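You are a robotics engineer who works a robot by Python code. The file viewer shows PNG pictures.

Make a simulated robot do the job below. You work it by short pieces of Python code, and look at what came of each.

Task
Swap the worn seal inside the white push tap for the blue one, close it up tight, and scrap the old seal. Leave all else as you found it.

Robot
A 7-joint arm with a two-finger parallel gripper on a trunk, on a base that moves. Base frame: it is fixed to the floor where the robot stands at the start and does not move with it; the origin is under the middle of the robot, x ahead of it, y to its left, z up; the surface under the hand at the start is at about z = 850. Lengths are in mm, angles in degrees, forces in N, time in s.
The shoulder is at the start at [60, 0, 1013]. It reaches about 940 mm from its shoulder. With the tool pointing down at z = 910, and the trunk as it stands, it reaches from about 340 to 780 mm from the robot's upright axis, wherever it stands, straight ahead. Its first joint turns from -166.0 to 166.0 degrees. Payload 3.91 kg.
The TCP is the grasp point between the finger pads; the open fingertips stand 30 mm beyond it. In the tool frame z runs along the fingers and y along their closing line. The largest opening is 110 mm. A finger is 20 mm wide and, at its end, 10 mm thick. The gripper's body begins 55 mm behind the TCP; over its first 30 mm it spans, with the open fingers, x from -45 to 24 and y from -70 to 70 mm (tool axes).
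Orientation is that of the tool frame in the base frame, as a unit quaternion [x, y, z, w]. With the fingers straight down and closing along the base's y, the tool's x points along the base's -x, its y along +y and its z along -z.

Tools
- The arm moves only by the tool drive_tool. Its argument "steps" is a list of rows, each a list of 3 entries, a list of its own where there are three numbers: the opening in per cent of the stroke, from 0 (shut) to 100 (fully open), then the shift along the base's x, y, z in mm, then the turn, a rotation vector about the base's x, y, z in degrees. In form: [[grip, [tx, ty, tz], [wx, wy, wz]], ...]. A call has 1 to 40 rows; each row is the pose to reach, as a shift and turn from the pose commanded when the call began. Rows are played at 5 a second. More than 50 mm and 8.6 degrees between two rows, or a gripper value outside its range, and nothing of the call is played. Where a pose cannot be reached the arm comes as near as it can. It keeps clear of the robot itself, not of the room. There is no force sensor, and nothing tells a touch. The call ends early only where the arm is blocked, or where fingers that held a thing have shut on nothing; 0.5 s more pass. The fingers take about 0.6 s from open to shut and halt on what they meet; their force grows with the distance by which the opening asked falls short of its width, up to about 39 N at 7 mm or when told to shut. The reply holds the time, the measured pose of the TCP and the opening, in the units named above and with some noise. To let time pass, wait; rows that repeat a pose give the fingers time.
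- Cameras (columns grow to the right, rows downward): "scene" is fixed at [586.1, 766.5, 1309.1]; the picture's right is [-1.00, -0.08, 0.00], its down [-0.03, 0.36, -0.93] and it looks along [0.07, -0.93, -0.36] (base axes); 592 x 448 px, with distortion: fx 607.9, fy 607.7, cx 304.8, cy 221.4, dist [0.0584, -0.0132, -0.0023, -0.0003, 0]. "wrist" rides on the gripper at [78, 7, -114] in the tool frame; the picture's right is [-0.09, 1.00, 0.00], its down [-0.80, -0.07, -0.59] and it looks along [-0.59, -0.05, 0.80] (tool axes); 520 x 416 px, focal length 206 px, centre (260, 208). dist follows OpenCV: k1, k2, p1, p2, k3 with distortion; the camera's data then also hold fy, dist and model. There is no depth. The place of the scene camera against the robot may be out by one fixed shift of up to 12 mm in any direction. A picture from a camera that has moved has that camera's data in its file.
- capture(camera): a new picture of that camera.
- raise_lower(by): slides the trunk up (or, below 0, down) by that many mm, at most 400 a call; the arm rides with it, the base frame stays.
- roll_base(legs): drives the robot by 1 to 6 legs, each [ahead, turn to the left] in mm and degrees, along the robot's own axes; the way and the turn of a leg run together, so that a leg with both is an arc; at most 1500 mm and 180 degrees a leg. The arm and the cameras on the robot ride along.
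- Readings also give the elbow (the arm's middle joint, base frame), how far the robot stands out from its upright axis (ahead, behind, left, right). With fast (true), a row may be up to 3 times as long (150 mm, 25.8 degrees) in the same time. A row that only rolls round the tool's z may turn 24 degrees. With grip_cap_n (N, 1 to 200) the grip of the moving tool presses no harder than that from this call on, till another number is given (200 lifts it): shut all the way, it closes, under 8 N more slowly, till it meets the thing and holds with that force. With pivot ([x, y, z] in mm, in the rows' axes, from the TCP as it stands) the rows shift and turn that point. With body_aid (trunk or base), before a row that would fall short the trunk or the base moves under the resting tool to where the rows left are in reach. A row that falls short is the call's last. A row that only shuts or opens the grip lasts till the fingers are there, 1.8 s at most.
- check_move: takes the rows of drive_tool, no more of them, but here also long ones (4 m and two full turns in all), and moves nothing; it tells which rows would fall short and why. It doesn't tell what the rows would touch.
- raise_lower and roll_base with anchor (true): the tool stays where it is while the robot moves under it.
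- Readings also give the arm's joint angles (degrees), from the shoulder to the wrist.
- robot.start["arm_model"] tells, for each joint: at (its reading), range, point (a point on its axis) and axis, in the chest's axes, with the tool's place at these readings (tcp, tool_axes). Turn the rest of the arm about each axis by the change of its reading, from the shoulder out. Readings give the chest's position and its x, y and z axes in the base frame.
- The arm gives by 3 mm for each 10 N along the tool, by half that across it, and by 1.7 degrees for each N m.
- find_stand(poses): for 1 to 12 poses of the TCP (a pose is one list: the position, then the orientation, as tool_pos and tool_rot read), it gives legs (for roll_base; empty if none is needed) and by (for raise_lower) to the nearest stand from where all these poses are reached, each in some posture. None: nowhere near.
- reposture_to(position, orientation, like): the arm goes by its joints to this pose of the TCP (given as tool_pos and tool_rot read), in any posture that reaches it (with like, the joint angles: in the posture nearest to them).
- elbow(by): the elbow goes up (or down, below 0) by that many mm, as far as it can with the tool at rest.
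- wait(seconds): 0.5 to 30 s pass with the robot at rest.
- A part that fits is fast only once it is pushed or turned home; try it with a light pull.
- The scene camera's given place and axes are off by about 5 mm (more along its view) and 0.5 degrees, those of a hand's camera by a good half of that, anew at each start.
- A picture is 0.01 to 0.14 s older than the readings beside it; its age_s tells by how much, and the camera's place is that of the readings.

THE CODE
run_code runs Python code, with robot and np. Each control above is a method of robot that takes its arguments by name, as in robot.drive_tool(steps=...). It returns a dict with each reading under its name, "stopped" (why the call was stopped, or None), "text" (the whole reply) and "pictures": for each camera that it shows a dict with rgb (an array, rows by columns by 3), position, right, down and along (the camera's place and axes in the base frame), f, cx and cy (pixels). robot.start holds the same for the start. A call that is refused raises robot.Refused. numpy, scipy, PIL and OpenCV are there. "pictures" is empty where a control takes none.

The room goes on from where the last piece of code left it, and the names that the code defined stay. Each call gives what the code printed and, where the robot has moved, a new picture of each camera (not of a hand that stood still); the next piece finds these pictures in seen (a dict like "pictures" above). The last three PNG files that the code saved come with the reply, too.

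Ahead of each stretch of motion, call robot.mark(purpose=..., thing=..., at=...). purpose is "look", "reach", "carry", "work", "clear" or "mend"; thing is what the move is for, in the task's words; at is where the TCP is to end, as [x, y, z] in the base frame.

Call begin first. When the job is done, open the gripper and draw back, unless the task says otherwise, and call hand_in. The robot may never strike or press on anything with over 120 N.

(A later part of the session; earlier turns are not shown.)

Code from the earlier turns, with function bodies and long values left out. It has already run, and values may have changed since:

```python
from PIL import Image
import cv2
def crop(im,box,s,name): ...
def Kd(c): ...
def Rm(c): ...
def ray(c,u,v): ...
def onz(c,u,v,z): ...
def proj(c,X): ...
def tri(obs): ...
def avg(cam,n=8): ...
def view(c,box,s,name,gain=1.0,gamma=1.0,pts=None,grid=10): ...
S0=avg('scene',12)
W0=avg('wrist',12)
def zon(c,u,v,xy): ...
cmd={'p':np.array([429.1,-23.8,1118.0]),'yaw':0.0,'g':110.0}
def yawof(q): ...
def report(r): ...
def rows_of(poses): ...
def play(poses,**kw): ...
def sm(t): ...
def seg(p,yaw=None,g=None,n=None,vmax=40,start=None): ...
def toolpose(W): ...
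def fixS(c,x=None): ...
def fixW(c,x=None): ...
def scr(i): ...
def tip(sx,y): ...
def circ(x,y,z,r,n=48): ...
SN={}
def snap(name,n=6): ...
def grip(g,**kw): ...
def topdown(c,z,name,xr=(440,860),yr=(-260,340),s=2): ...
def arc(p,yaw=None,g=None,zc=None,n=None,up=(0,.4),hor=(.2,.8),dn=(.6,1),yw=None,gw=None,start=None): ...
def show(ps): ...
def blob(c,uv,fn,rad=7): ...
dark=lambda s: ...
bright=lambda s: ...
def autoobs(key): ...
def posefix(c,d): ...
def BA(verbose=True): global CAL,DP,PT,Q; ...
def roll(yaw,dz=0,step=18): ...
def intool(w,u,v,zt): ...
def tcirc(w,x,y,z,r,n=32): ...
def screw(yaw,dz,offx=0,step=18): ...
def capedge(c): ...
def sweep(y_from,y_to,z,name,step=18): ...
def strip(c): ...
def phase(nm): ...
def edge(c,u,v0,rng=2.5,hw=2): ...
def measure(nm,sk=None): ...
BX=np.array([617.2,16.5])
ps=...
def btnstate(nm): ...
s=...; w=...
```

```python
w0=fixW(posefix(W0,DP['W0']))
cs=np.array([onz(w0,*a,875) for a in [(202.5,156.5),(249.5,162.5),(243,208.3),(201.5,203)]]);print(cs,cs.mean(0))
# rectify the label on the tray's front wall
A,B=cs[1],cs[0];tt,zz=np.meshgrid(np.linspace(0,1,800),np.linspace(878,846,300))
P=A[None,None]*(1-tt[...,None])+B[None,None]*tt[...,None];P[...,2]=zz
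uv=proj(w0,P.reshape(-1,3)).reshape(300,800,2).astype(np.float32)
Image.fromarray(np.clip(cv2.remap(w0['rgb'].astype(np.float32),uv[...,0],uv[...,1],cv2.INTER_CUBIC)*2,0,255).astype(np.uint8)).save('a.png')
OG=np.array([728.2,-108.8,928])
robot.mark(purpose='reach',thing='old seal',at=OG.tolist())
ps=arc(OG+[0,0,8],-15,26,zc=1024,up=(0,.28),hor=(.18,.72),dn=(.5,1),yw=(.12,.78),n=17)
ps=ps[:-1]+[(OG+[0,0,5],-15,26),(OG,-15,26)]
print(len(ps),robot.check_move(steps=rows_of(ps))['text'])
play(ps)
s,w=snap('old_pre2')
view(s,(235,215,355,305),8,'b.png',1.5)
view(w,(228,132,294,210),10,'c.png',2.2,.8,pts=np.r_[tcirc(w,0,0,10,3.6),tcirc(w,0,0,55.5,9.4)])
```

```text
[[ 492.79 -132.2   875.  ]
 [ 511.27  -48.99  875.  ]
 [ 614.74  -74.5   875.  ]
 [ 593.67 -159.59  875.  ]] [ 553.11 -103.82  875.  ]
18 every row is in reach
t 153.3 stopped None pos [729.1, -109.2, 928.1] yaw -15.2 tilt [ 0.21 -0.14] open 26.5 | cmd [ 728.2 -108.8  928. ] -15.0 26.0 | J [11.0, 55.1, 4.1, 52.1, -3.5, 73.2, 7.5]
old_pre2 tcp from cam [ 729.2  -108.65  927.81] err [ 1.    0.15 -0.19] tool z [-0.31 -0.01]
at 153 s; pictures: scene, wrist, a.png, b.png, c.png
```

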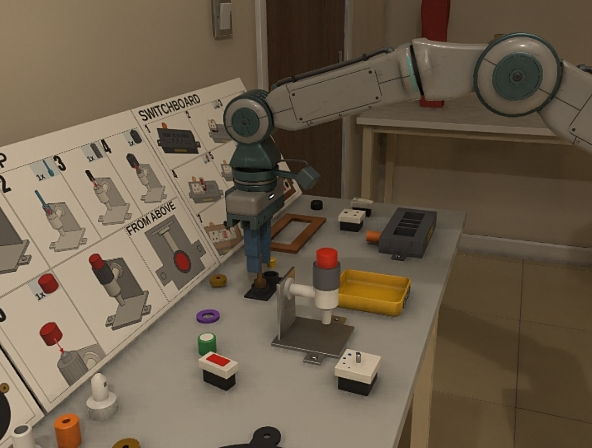

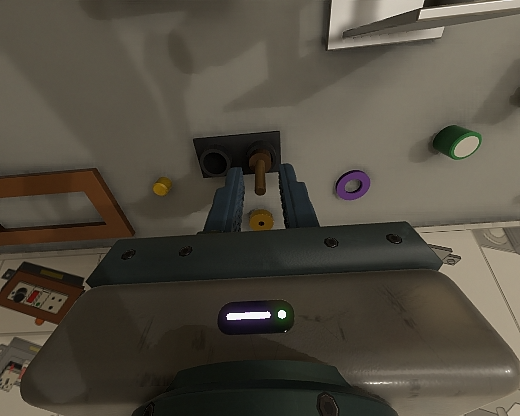

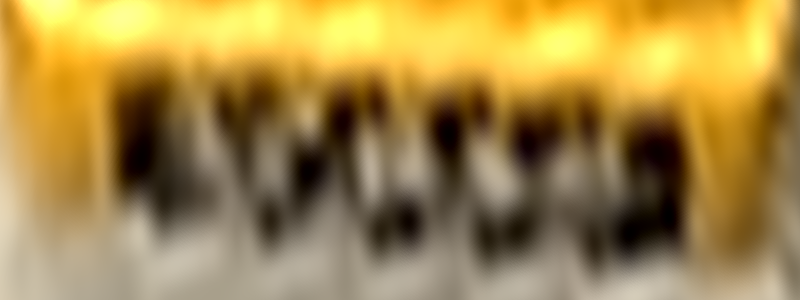

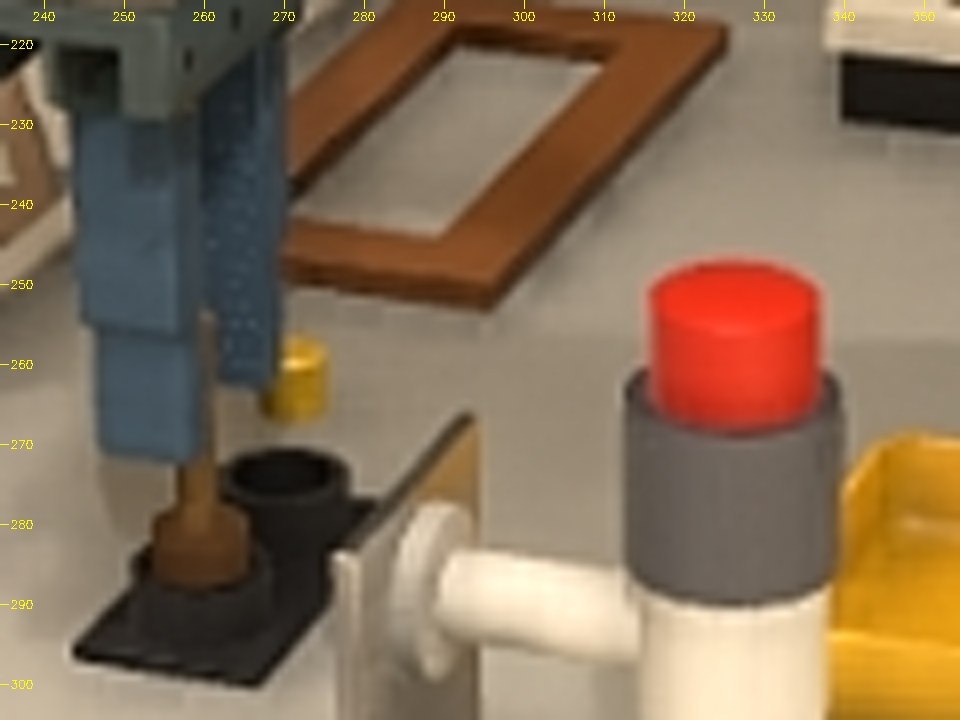

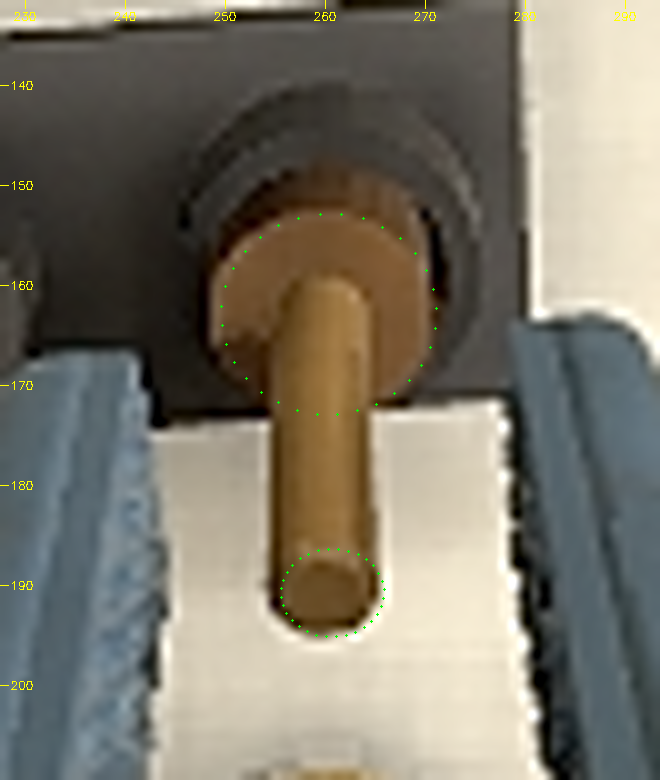

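```python
e=np.array([np.cos(np.radians(-15)),np.sin(np.radians(-15)),0]);ax=np.array([-e[1],e[0],0])
TC=np.array([553,-104,0.]);B0=OG-[0,0,76];B1=TC+27*e+[0,0,858]
N=17;rows=[];last=None
for i in range(1,N+1):
    t=i/N;f=lambda a,b:sm((t-a)/(b-a))
    Bp=B0+(B1-B0)*f(.18,.78)*[1,1,0];Bp[2]=B0[2]+(900-B0[2])*f(0,.32)+(B1[2]-900)*f(.66,1)
    th=np.radians(45*f(.22,.85));zt=np.sin(th)*e+[0,0,-np.cos(th)];p=Bp-76*zt
    rows.append([0,(p-OG).tolist(),(-np.degrees(th)*ax).tolist()]);last=p
print(max(np.linalg.norm(np.diff([r_[1] for r_ in rows],axis=0),axis=1)),max(np.linalg.norm(np.diff([r_[2] for r_ in rows],axis=0),axis=1)),last)
ck=robot.check_move(steps=rows)['text'];print(ck)
if 'every row' in ck:
    grip(0,grip_cap_n=25)
    robot.mark(purpose='carry',thing='old seal',at=last.tolist())
    r=robot.drive_tool(steps=rows);cmd['p']=last;print(r['text'])
    s,w=snap('old_tray')
    view(s,(320,225,440,325),9,'b.png',1.5)
    view(w,(170,70,350,235),6,'c.png',1.8,.8)
```

```text
29.45450991186386 6.248155694785555 [527.17 -97.08 911.74]
every row is in reach
t 154.7 stopped None pos [728.2, -108.6, 928.8] yaw -15.2 tilt [ 0.21 -0.14] open 6.4 | cmd [ 728.2 -108.8  928. ] -15.0 0.0 | J [11.0, 54.9, 4.1, 52.3, -3.5, 73.1, 7.5]
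time_s: 158.5
tool_pos: [527.4, -97.7, 911.5]
tool_rot: [0.121, 0.917, -0.05, 0.377]
opening: 6.4
joint angles: [-12.3, 20.0, -25.2, 137.5, -10.2, -20.7, 17.9]
elbow: [220.6, 19.1, 1359.1]
joints allow a turn about the tool's z of: [290.0, -300.0]
trunk travel left (down, up): [-458.0, 152.0]
robot x, y, heading: [0.4, -2.6, -0.1]
stands out: [557.0, 250.0, 258.0, 258.0]
chest position: [0.7, -0.2, 1012.6]
chest axes: [[1.0, 0.0, -0.0001], [0.0, 1.0, 0.0], [0.0001, 0.0, 1.0]]
old_tray tcp from cam [527.45 -97.21 911.86] err [ 0.27 -0.13  0.12] tool z [ 38.88 -10.38]
at 159 s; pictures: scene, wrist, b.png, c.png
```

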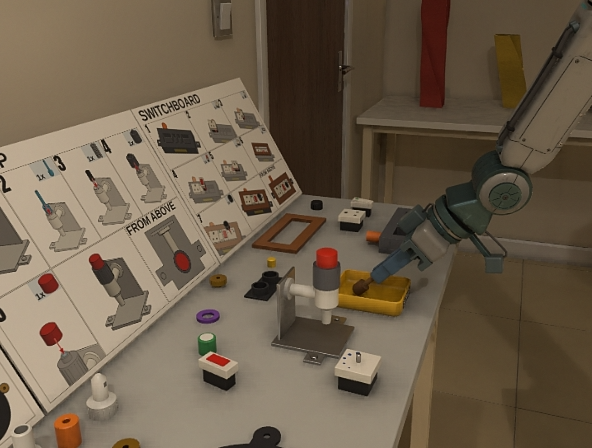

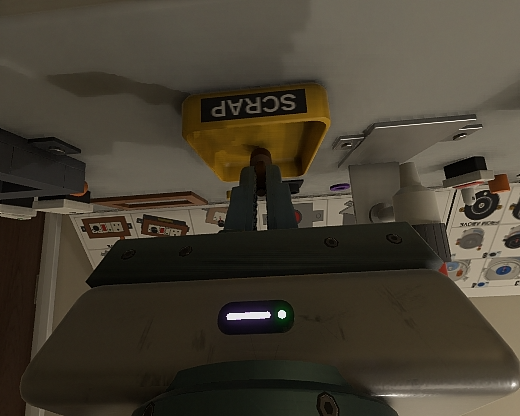

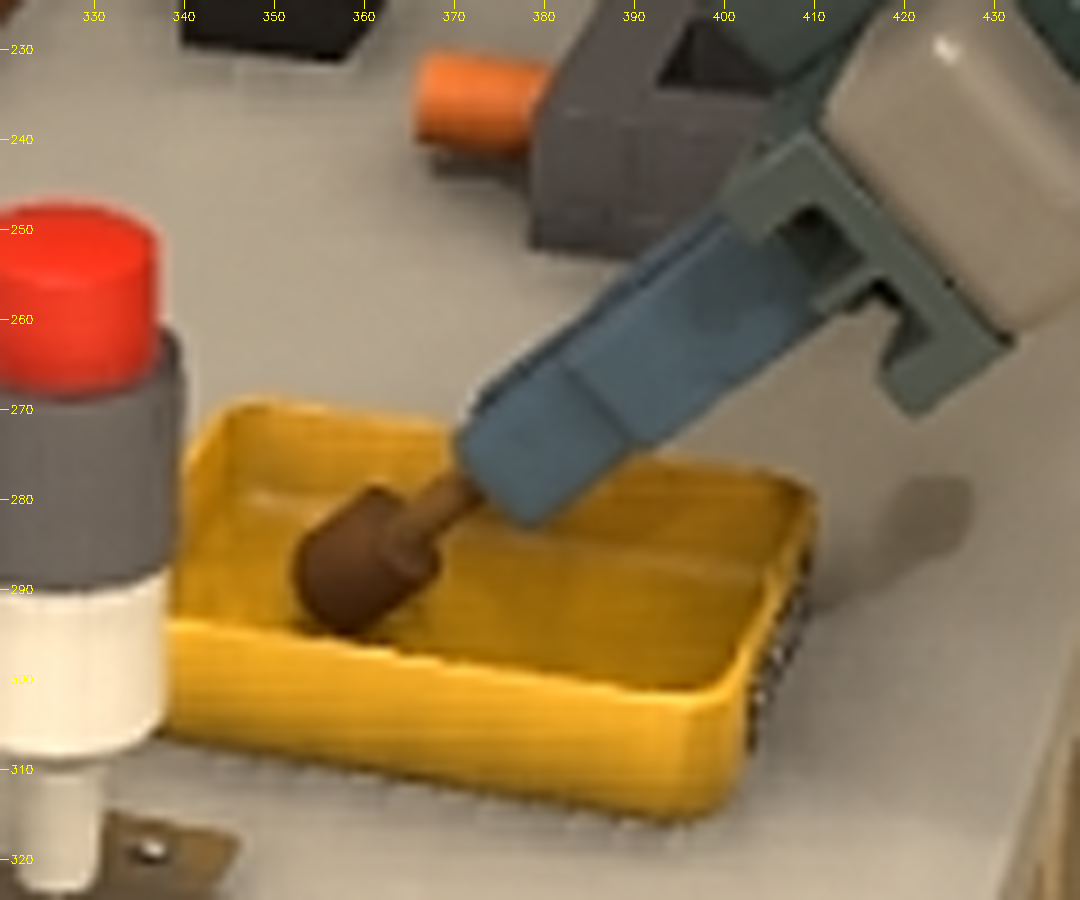

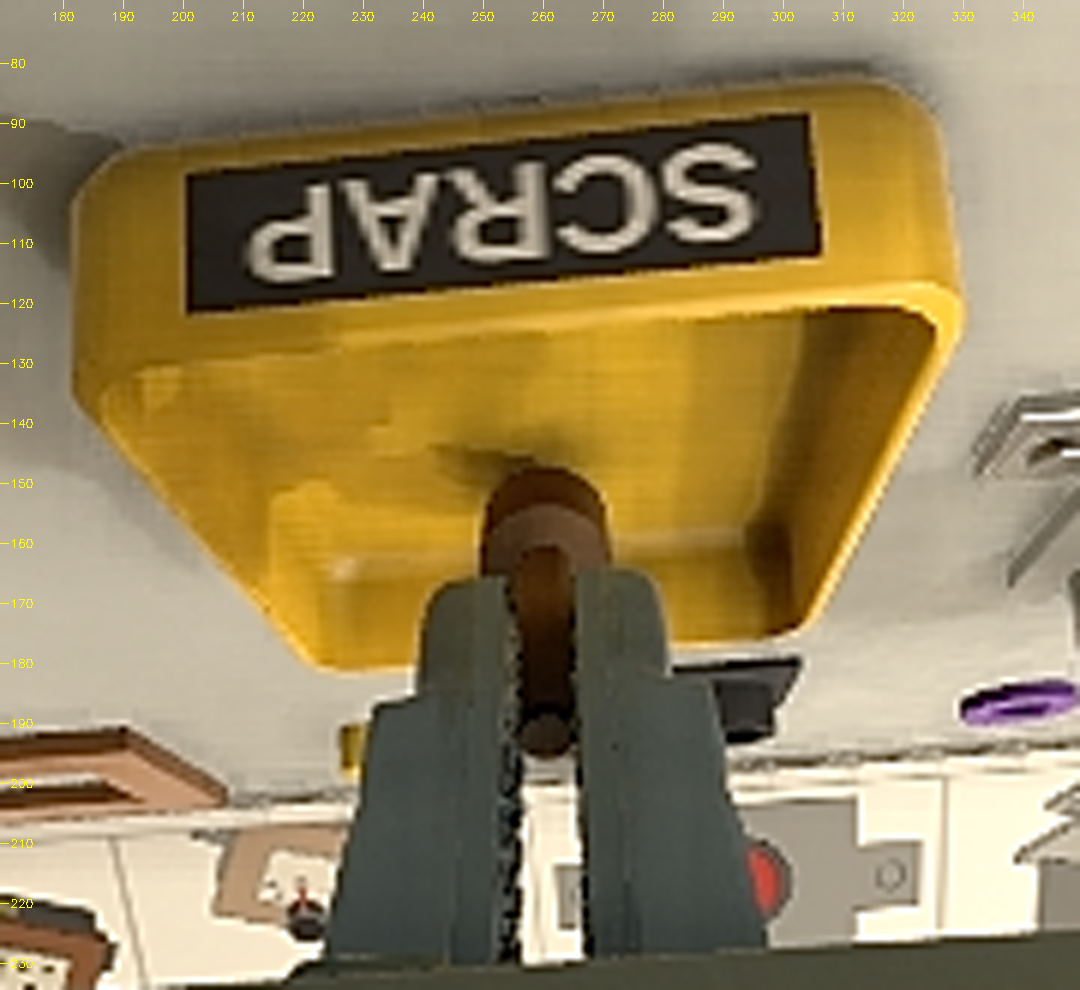

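```python
robot.mark(purpose='clear',thing='old seal',at=[480,-85,1060])
r=robot.drive_tool(steps=[[0,[0,0,-2],[0,0,0]],[25,[0,0,-2],[0,0,0]]])
D=np.array([480,-85,1060])-(last-[0,0,2]);N=10
rows=[[float(25+75*sm(i/N*1.3-.3)),(D*sm(i/N)).tolist(),(45*ax*sm((i/N-.1)/.9)).tolist()] for i in range(1,N+1)]
r=robot.drive_tool(steps=rows,grip_cap_n=200);print(r['text'])
cmd['p']=np.array([480,-85,1060.])
s,w=snap('end',10)
view(s,(230,225,430,375),6,'a.png',1.4)
view(w,(190,110,390,240),6,'b.png',1.6,.9)
d=np.abs(s['rgb']*S0['rgb'][250:].mean()/s['rgb'][250:].mean()-S0['rgb']).max(2)
Image.fromarray(np.clip(d*5,0,255).astype(np.uint8)).resize((1184,896)).save('c.png')
print(edge(S0,326.5,246.5,3),edge(s,326.5,246.5,3),edge(S0,326,290,2.5),edge(s,326,290,2.5))
```

```text
time_s: 161.7
tool_pos: [480.9, -85.7, 1059.7]
tool_rot: [0.132, 0.991, -0.001, -0.001]
opening: 109.6
joint angles: [19.2, 9.0, 8.7, 106.6, -1.6, 64.5, 5.1]
elbow: [154.7, -25.1, 1381.5]
joints allow a turn about the tool's z of: [170.0, -180.0]
trunk travel left (down, up): [-458.0, 152.0]
robot x, y, heading: [0.4, -2.6, -0.1]
stands out: [527.0, 250.0, 258.0, 258.0]
chest position: [0.3, -0.1, 1012.6]
chest axes: [[1.0, 0.0, 0.0003], [0.0, 1.0, -0.0001], [-0.0003, 0.0001, 1.0]]
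end tcp from cam [ 479.32  -84.83 1060.51] err [-0.68  0.17  0.51] tool z [-0.02 -0.28]
247.29961729972402 247.31314502679552 290.55788590430785 290.57555223734806
at 162 s; pictures: scene, wrist, a.png, b.png, c.png
```

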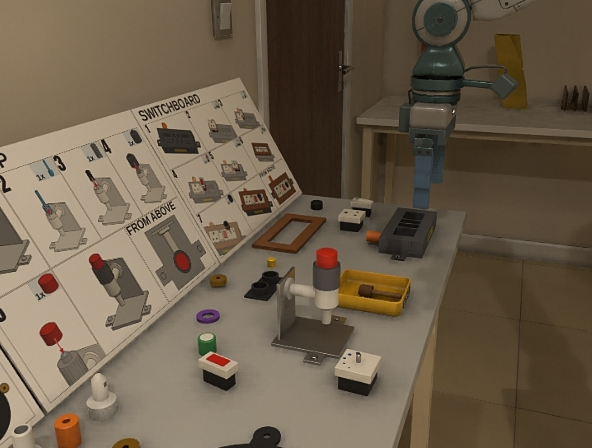

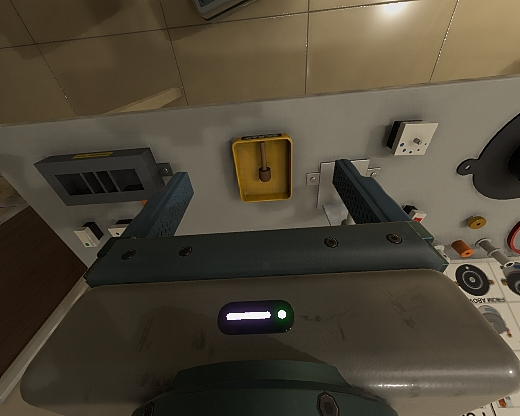

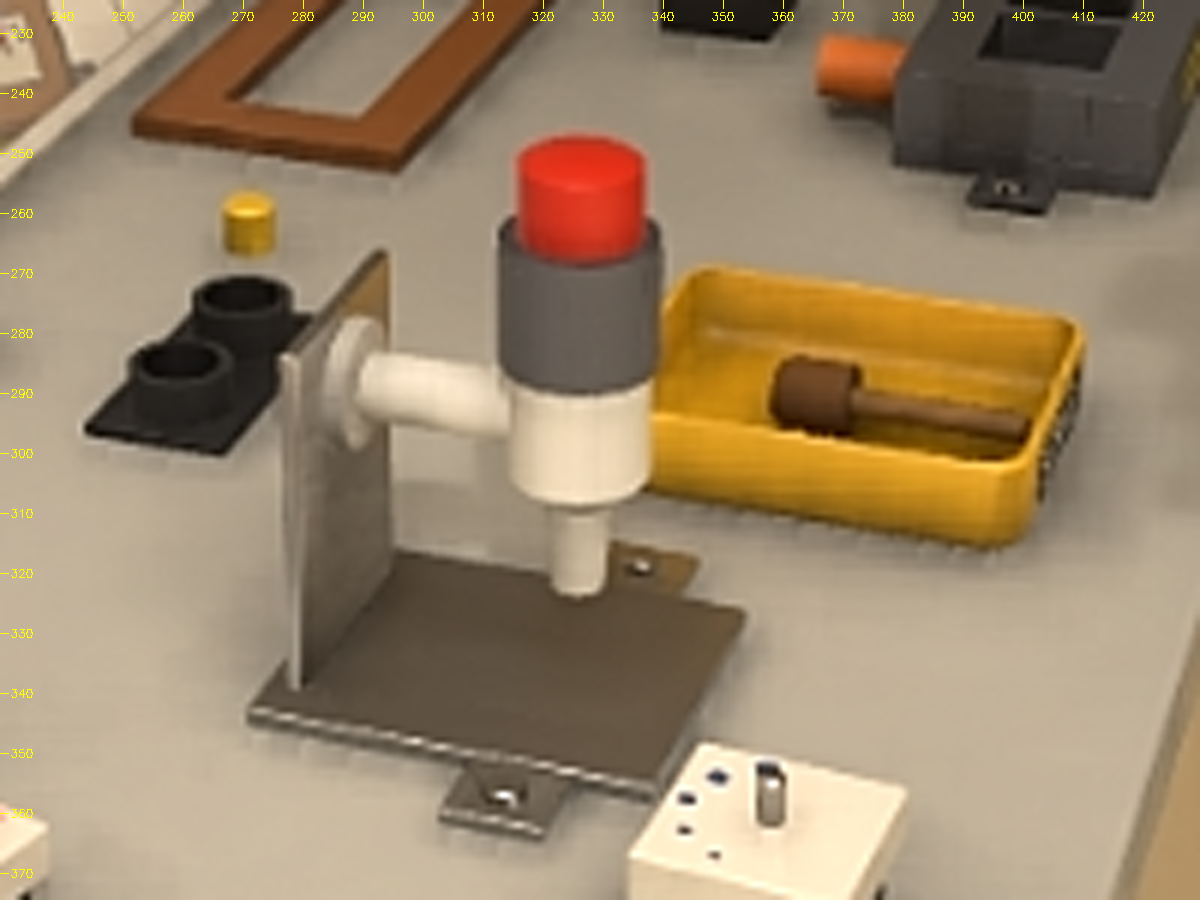

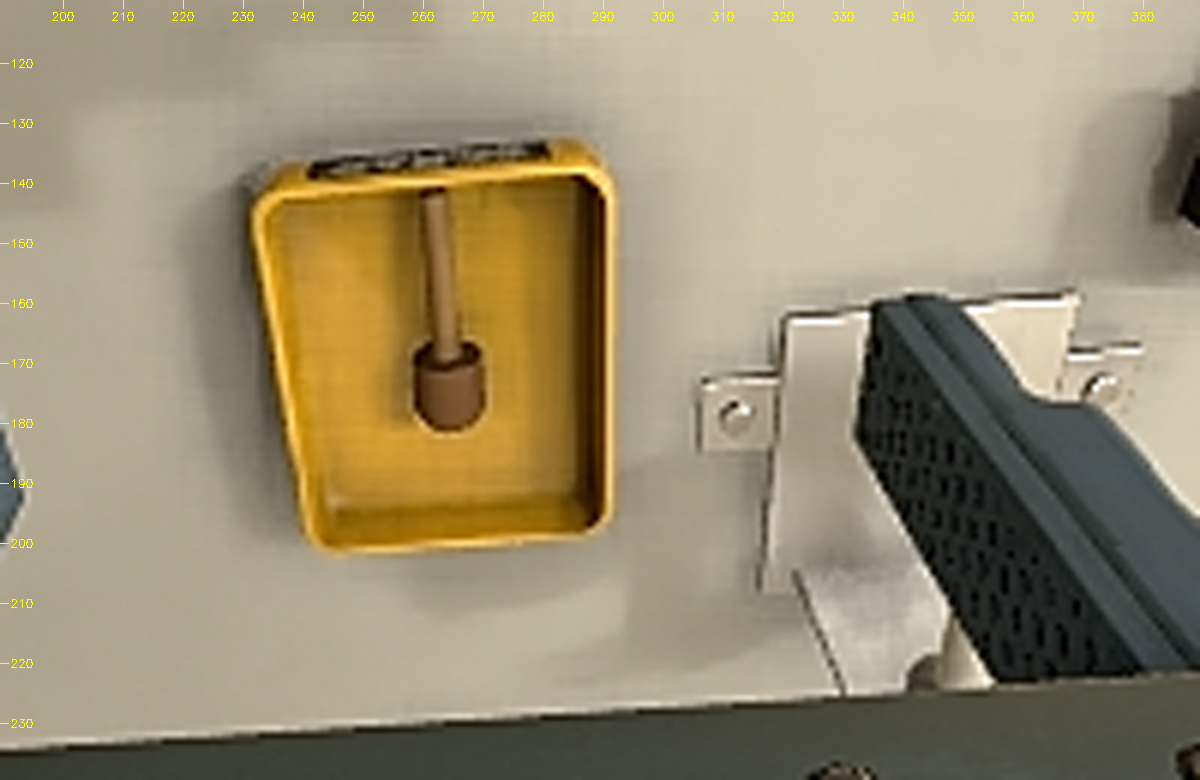

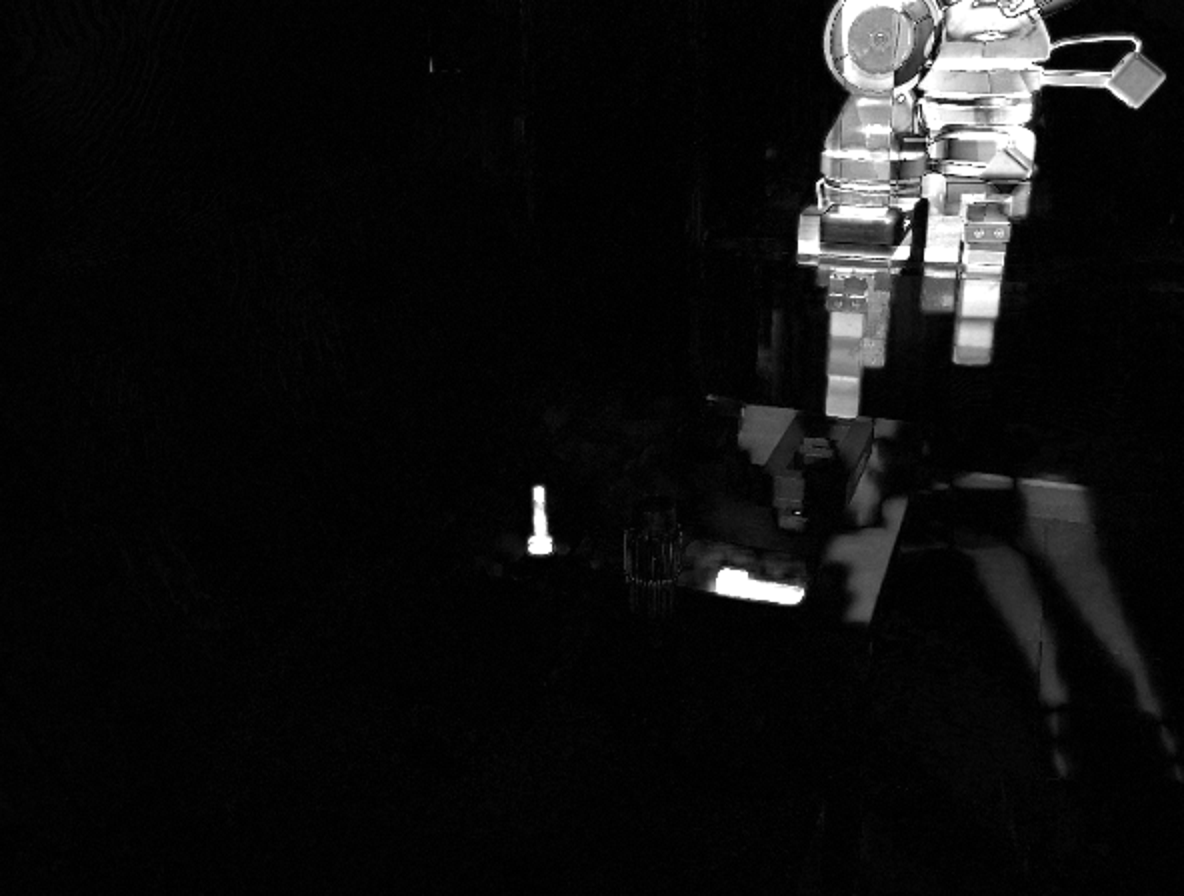

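Request:
hand_in()

```text
Handed in.
```

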